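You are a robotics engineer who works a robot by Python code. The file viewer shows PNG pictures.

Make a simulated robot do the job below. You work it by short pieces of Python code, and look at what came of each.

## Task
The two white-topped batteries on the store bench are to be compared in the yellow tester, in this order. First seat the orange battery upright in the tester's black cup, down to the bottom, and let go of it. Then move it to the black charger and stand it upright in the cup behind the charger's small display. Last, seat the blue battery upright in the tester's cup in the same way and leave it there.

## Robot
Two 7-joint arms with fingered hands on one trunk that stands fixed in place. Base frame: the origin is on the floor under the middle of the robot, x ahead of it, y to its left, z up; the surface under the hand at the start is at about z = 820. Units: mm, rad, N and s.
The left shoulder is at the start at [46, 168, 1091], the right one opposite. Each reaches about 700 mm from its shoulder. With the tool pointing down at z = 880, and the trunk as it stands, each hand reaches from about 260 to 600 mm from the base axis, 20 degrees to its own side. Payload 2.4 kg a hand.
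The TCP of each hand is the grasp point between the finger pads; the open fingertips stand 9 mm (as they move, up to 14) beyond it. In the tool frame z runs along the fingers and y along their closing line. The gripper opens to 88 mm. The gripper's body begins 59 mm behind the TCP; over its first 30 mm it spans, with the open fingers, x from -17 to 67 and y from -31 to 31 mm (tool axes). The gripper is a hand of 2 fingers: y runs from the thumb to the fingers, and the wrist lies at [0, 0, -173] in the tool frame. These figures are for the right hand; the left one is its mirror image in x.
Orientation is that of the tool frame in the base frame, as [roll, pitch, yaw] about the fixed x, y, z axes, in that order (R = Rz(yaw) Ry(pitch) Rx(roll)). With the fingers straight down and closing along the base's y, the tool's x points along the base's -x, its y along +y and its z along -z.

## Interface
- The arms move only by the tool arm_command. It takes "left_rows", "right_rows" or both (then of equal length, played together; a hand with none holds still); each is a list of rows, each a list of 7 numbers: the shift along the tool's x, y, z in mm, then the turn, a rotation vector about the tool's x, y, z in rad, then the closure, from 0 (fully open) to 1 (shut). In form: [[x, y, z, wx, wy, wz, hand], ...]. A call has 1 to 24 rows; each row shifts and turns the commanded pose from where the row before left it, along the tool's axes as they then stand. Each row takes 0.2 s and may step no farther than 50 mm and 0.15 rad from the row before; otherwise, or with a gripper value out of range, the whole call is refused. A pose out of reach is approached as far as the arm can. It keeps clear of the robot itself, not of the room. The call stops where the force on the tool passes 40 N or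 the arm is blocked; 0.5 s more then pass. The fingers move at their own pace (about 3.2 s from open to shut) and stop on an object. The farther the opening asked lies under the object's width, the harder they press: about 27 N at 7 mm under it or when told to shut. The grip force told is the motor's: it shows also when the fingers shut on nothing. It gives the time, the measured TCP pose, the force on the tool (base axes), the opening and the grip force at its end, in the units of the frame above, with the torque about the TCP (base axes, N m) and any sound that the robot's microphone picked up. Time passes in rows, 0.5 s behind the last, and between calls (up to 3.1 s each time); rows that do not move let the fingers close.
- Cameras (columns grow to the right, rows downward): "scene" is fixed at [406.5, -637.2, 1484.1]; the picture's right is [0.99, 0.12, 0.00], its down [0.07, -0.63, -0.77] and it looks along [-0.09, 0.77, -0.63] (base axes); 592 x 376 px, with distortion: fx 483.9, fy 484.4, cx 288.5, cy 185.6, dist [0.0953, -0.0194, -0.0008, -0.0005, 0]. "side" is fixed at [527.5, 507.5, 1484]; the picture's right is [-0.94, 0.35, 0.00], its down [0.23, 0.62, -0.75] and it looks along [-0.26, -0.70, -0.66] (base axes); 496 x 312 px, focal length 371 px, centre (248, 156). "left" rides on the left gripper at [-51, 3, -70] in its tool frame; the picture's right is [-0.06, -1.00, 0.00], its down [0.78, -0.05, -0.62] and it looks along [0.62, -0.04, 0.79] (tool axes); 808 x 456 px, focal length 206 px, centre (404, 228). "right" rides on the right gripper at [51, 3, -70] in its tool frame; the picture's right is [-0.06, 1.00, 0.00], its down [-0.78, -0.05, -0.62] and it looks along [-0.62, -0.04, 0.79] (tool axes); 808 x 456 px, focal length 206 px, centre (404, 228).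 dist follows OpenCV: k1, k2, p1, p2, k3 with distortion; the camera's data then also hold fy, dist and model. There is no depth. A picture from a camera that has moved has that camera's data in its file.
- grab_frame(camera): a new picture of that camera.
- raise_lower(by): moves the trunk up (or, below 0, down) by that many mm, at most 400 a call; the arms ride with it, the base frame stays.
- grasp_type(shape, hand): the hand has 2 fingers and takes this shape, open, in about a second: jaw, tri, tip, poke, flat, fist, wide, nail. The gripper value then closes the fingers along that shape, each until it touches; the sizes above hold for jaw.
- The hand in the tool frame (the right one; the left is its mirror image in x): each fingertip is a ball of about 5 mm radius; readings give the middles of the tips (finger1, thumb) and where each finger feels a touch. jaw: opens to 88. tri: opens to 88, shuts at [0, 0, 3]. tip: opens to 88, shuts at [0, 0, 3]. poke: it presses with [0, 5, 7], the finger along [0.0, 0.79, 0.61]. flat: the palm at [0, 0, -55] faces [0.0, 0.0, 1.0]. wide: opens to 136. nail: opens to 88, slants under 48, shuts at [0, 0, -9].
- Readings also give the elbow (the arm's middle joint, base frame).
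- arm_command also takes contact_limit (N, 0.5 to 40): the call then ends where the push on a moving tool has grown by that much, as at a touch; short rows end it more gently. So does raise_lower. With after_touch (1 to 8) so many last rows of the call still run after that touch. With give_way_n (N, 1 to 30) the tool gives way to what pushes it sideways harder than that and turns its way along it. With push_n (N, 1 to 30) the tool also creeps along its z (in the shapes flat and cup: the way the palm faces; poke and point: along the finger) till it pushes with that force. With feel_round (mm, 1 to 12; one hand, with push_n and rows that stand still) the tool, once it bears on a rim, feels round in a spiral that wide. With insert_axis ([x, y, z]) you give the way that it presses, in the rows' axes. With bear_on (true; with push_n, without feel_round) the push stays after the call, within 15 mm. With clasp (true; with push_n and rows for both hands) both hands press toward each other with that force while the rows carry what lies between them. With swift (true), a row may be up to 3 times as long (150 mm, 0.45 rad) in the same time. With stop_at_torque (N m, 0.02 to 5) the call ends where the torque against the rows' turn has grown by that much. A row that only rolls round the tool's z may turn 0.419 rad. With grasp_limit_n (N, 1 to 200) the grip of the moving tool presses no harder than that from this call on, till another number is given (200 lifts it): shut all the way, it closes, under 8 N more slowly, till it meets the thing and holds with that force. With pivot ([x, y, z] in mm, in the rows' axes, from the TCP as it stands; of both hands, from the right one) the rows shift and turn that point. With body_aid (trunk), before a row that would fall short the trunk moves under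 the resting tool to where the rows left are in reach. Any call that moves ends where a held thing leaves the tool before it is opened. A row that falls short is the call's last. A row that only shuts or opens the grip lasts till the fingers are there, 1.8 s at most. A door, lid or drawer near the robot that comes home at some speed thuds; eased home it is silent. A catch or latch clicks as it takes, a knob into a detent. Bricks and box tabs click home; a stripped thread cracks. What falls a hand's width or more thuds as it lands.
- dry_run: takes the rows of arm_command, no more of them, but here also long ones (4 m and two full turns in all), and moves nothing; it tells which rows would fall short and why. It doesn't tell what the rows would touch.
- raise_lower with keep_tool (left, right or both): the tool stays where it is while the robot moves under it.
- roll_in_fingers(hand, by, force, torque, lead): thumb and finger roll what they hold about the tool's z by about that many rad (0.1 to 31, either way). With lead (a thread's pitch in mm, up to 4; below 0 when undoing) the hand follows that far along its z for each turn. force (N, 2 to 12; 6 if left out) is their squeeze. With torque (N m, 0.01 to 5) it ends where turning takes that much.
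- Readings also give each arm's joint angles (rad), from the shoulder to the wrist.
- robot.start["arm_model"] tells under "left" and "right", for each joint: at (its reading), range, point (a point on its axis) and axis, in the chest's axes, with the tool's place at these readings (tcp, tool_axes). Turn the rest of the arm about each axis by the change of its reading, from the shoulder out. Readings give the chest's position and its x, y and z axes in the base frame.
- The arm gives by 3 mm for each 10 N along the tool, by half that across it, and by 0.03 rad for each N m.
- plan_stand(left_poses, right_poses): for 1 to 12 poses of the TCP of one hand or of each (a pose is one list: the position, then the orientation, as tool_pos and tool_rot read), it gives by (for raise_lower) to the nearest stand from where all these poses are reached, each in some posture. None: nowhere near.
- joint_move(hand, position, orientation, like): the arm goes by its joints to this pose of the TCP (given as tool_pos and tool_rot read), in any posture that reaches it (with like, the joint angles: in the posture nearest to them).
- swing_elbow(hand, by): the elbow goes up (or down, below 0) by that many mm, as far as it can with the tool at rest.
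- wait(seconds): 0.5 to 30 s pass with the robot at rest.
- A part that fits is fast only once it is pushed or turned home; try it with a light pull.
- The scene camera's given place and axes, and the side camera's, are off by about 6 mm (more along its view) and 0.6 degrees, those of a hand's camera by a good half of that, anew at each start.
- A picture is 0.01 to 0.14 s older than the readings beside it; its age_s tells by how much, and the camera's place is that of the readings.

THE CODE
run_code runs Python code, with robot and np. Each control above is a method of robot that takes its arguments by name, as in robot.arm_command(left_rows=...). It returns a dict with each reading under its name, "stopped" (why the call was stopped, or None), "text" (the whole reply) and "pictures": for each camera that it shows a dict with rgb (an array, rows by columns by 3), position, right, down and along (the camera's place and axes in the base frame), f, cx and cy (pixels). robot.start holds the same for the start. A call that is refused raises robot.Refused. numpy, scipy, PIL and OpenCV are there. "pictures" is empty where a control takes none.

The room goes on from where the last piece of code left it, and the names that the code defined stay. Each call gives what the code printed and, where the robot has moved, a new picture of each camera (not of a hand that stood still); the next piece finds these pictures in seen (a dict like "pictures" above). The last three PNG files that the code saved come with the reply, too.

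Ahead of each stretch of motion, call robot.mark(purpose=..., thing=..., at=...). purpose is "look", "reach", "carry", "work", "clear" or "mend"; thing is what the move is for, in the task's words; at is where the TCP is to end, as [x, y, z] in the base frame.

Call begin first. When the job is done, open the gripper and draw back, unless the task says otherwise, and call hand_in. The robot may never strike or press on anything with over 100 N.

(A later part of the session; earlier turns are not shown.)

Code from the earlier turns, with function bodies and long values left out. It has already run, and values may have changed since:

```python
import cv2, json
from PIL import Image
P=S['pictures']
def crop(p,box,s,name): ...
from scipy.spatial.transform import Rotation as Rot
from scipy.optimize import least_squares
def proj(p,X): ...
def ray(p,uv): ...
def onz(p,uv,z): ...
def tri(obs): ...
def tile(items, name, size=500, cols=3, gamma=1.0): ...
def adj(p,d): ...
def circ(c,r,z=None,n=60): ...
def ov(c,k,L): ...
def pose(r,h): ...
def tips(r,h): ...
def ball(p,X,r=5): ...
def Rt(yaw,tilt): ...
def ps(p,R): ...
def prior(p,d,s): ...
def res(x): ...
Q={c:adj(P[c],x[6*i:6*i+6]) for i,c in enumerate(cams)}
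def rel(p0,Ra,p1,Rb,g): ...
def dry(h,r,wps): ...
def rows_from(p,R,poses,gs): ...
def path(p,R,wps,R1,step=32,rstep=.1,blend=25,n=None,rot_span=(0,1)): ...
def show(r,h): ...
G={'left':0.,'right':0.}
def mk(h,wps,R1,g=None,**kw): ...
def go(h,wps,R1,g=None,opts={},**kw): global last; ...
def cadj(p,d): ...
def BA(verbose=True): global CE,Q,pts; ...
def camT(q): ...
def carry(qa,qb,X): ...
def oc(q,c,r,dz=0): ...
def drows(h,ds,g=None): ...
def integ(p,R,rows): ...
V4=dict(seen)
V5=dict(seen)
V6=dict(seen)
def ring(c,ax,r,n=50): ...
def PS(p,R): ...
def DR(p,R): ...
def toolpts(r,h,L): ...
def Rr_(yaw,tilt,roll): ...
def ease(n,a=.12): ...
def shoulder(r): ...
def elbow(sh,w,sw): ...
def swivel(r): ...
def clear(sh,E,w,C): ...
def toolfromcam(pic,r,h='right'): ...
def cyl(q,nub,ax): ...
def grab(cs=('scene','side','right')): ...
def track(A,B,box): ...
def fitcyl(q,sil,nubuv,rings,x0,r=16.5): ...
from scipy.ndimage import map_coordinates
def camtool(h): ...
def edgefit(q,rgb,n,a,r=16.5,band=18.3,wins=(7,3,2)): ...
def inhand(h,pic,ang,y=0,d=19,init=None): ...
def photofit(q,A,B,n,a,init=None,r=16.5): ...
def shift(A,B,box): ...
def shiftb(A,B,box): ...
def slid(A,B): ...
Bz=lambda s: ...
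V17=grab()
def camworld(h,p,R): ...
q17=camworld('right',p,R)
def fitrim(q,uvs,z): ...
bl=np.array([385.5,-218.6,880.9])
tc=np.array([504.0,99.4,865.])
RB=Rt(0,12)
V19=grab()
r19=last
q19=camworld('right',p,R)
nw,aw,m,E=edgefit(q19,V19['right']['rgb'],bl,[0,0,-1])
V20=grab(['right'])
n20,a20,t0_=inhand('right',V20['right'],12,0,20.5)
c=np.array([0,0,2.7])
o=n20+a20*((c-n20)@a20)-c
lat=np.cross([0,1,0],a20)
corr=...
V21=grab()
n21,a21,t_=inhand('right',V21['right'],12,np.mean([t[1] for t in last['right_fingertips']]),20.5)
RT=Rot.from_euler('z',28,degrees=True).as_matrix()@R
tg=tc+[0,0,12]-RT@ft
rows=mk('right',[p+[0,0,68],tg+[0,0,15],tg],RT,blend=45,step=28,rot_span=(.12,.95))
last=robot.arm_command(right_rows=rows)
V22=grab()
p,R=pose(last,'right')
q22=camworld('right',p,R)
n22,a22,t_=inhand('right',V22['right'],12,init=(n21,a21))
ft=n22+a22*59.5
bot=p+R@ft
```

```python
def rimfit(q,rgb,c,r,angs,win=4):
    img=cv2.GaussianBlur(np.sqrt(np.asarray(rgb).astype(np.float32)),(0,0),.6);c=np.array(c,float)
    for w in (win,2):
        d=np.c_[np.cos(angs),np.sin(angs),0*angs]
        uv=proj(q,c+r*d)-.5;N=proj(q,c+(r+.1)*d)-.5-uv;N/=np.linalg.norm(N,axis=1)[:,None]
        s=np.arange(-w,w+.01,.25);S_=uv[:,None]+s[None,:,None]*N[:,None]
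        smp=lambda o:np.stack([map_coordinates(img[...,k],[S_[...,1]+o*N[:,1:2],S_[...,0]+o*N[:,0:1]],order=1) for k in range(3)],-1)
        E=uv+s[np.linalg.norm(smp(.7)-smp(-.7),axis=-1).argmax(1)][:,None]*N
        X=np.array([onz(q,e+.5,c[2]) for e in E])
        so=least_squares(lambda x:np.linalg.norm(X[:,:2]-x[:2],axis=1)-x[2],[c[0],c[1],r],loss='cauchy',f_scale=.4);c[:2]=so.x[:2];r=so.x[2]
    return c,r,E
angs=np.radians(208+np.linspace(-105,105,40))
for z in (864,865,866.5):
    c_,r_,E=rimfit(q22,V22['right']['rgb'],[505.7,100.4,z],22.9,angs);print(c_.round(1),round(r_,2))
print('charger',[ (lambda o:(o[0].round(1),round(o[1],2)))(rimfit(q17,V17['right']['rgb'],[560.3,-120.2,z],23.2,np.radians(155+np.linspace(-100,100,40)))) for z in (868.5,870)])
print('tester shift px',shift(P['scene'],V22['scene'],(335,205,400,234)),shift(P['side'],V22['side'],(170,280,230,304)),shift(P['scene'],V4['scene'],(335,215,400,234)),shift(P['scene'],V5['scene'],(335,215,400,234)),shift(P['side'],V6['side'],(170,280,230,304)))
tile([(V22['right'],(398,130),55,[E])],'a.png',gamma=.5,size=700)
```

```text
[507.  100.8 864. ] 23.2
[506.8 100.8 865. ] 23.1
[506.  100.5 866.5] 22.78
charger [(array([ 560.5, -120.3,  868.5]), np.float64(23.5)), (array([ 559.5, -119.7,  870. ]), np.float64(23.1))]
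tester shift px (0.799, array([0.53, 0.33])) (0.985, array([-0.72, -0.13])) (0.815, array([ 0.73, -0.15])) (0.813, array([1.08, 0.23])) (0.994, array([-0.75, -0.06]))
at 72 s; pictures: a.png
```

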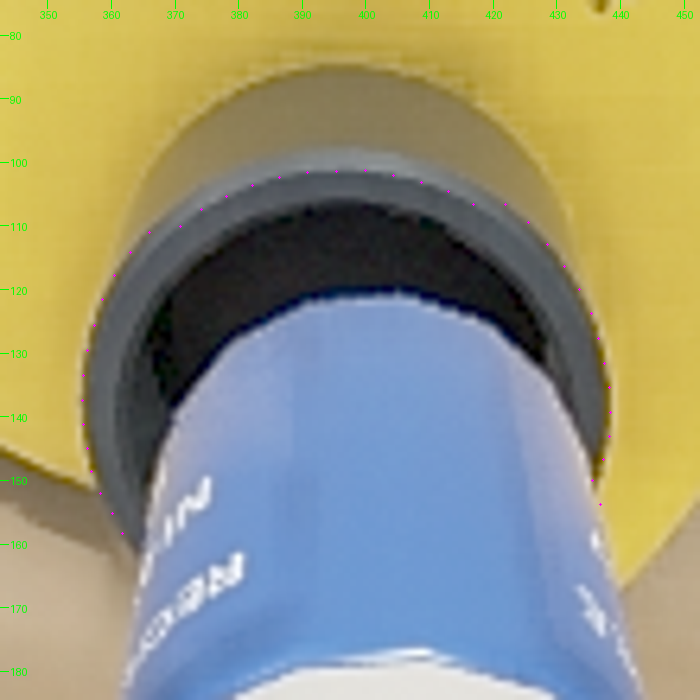

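```python
rows=drows('right',[[1.8,-.4,-3],[1.4,-.3,-4]]+[[0,0,-d] for d in (5,5,5,4,3,2,2,2,2,2)])
print(integ(p,R,rows)[-1])
last=robot.arm_command(right_rows=rows,contact_limit=4.5);show(last,'right')
V23=grab();r23=last
p,R=pose(last,'right');print(p+R@ft,R@a22)
print(shiftb(V22['right'],V23['right'],(382,238,428,270)))
tile([(V23['right'],(402,190),100),(V23['scene'],(386,197),25),(V23['side'],(186,260),25)],'a.png',gamma=.55,size=640)
```

```text
[505.  100.8 883.4]
stopped: stopped in row 12 (right hand): the force on the tool changed by as much as was asked; the commanded pose now lies on the row's line, as far along as the tool got t 74.9
right_tool_pos: [504.8, 99.4, 888.8]
right_tool_rot: [-3.14, 0.206, -2.658]
right_force: [-0.1, 0.0, 1.0]
right_torque: [0.02, -0.01, 0.0]
right_grip_width: 28.0
right_grip_force: 17.0
right_shape: jaw
right_fingertips: [[0.0, 18.1, 3.2], [-0.5, -19.3, 1.8]]
right_touch: [[0.2, 16.3, 3.5], [-0.1, -15.5, 2.0]]
right_joint angles: [2.299, -0.094, -1.674, 0.92, 1.925, -1.557, -1.035]
right_elbow: [322.3, -115.0, 1008.0]
right joints allow a turn about the tool's z of: [4.189, -1.92]
chest position: [66.5, 2.1, 891.5]
stopped in row 12 (right hand): the force on the tool changed by as much as was asked; the commanded pose now lies on the row's line, as far along as the tool got
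[504.94475112  98.74868592 847.23315537] [ 0.0007886  -0.01740887 -0.99984814]
(0.9, [-0.46, 0.71])
at 75 s; pictures: scene, right, side, a.png
```

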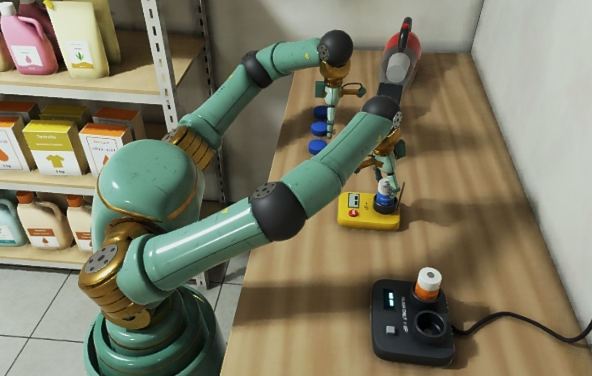

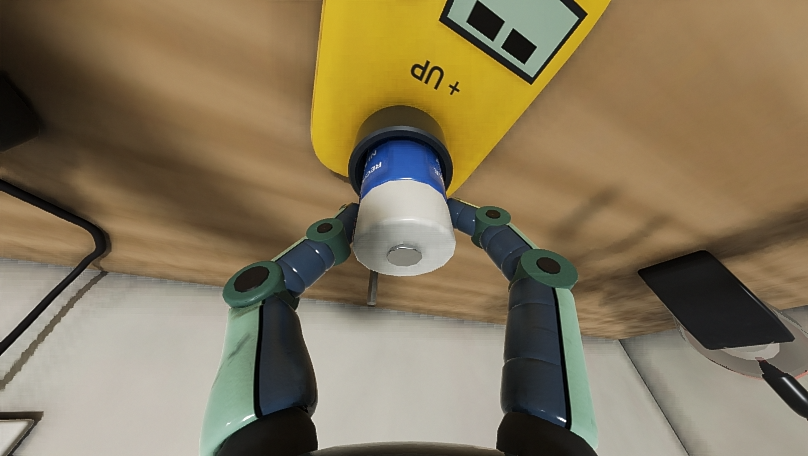

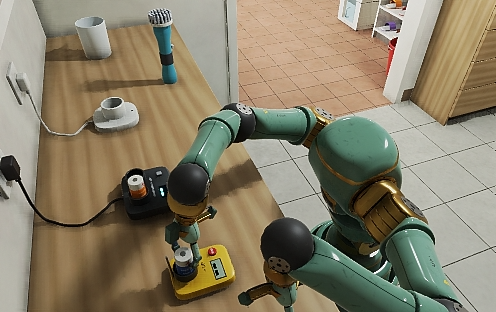

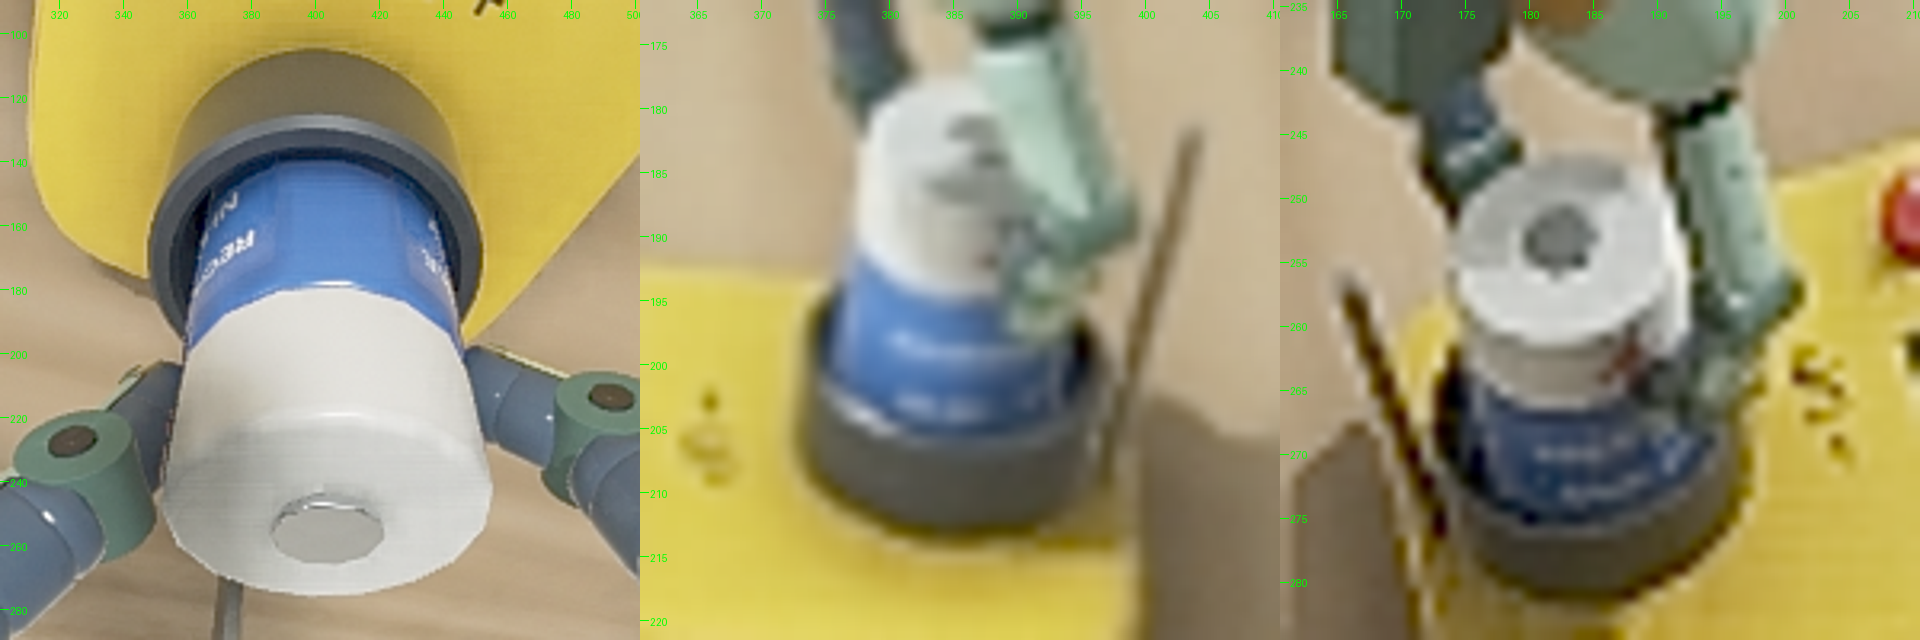

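```python
robot.mark(purpose='clear',thing='blue battery',at=[415,-40,1000])
last=robot.arm_command(right_rows=[[0,0,0,0,0,0,.36]]);G['right']=.36
assert last['right_grip_width']>50 and min(abs(t[1]) for t in last['right_fingertips'])>28
p,R=pose(last,'right')
r=go('right',[p+[-12,-7,62],[415,-40,1000]],Rt(15,20),g=0.,blend=28,step=32,rot_span=(.15,1))
V24=grab()
tile([(V24['scene'],(386,195),28),(V24['side'],(186,260),25),(V24['scene'],(420,295),45),(V24['side'],(145,187),32)],'a.png',gamma=.6,size=560,cols=2)
Image.fromarray(np.vstack([np.hstack([P['scene']['rgb'],V24['scene']['rgb']]),np.pad(np.hstack([P['side']['rgb'],V24['side']['rgb']]),((0,0),(0,192),(0,0)))]).astype(np.uint8)).save('b.png')
```

```text
stopped: None t 79.0
right_tool_pos: [414.4, -38.7, 1002.9]
right_tool_rot: [-3.141, 0.354, -2.878]
right_force: [-0.4, -0.3, 0.2]
right_torque: [-0.02, 0.04, -0.02]
right_grip_width: 87.8
right_grip_force: 0.2
right_shape: jaw
right_fingertips: [[0.5, 48.8, 4.5], [-0.3, -50.3, 3.2]]
right_joint angles: [2.621, 0.48, -1.56, 1.599, 2.016, -1.688, -0.649]
right_elbow: [257.3, -266.5, 1070.7]
right joints allow a turn about the tool's z of: [3.84, -2.443]
chest position: [67.1, 2.4, 893.2]
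at 79 s; pictures: scene, right, side, a.png, b.png
```

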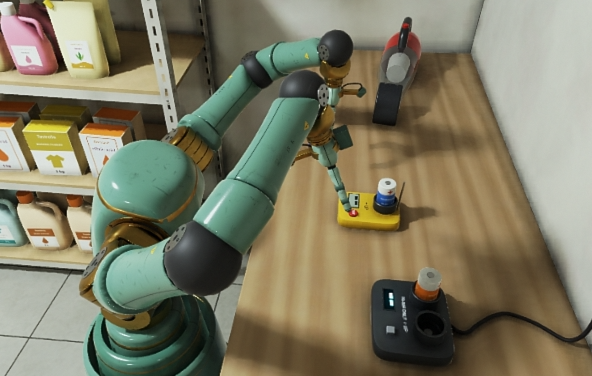

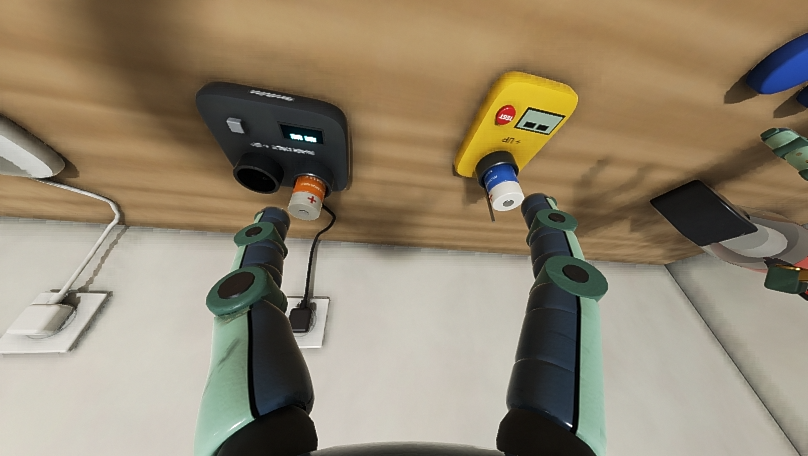

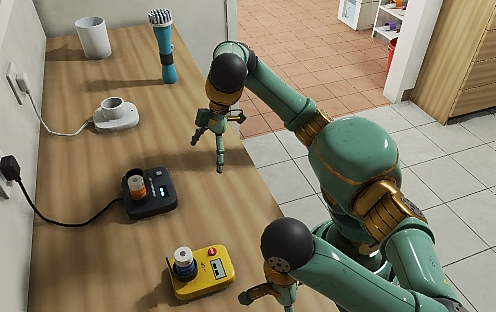

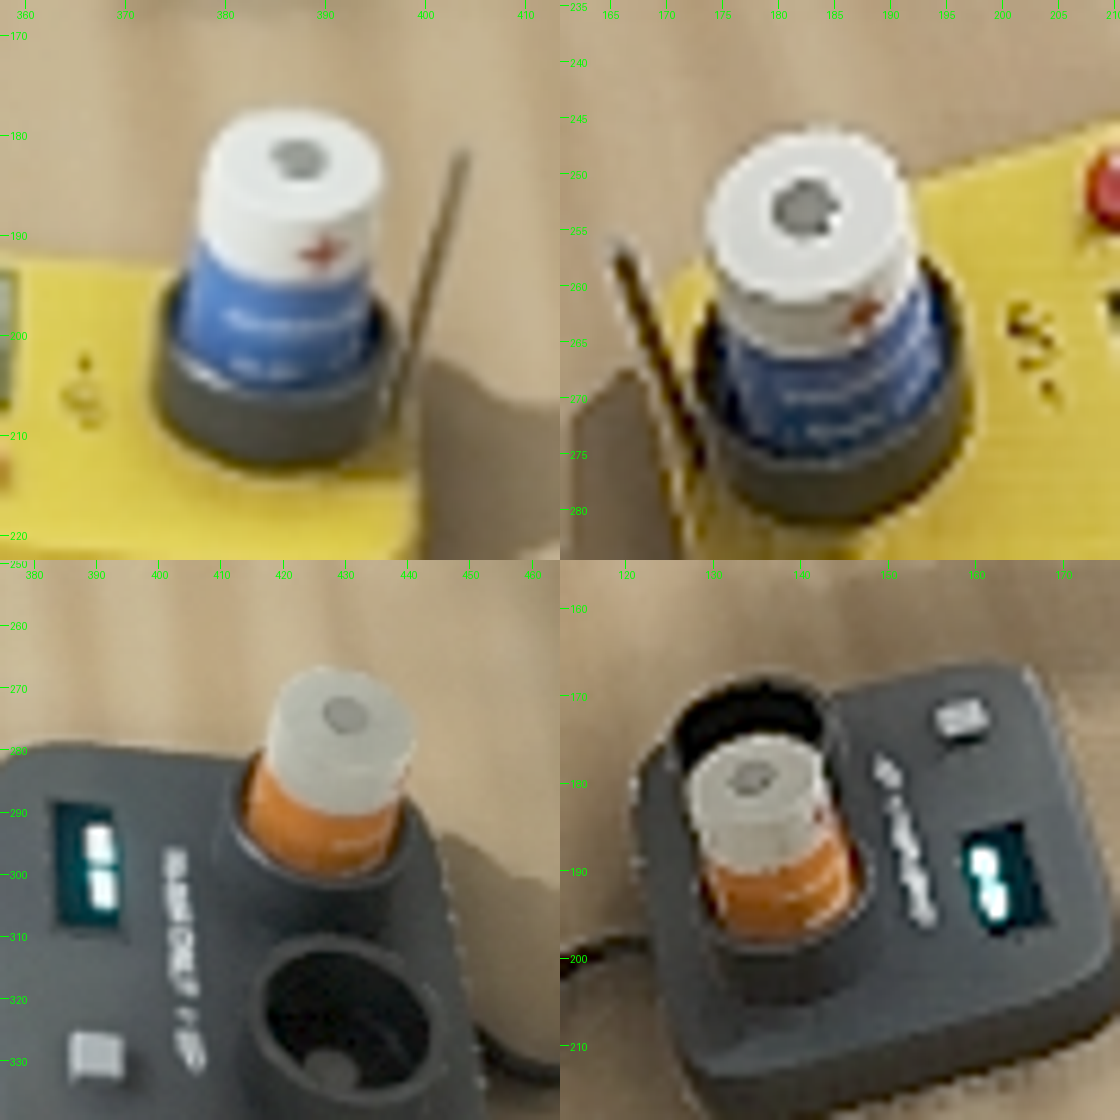

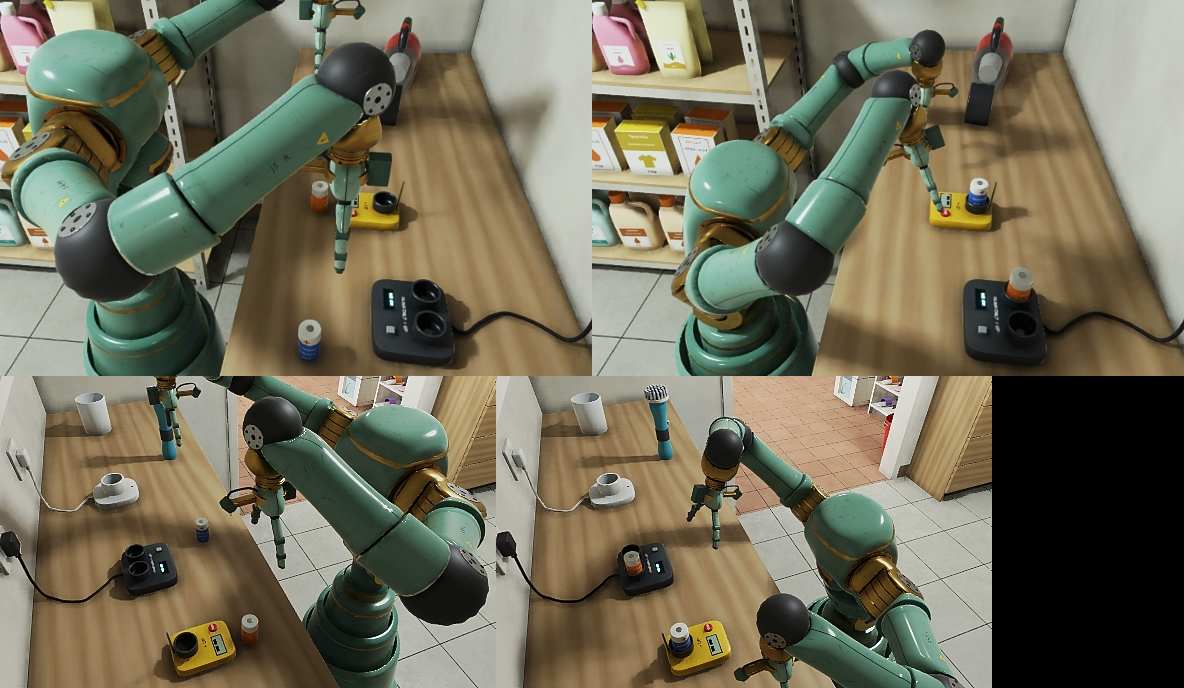

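Request:
hand_in()

```text
Handed in.
```

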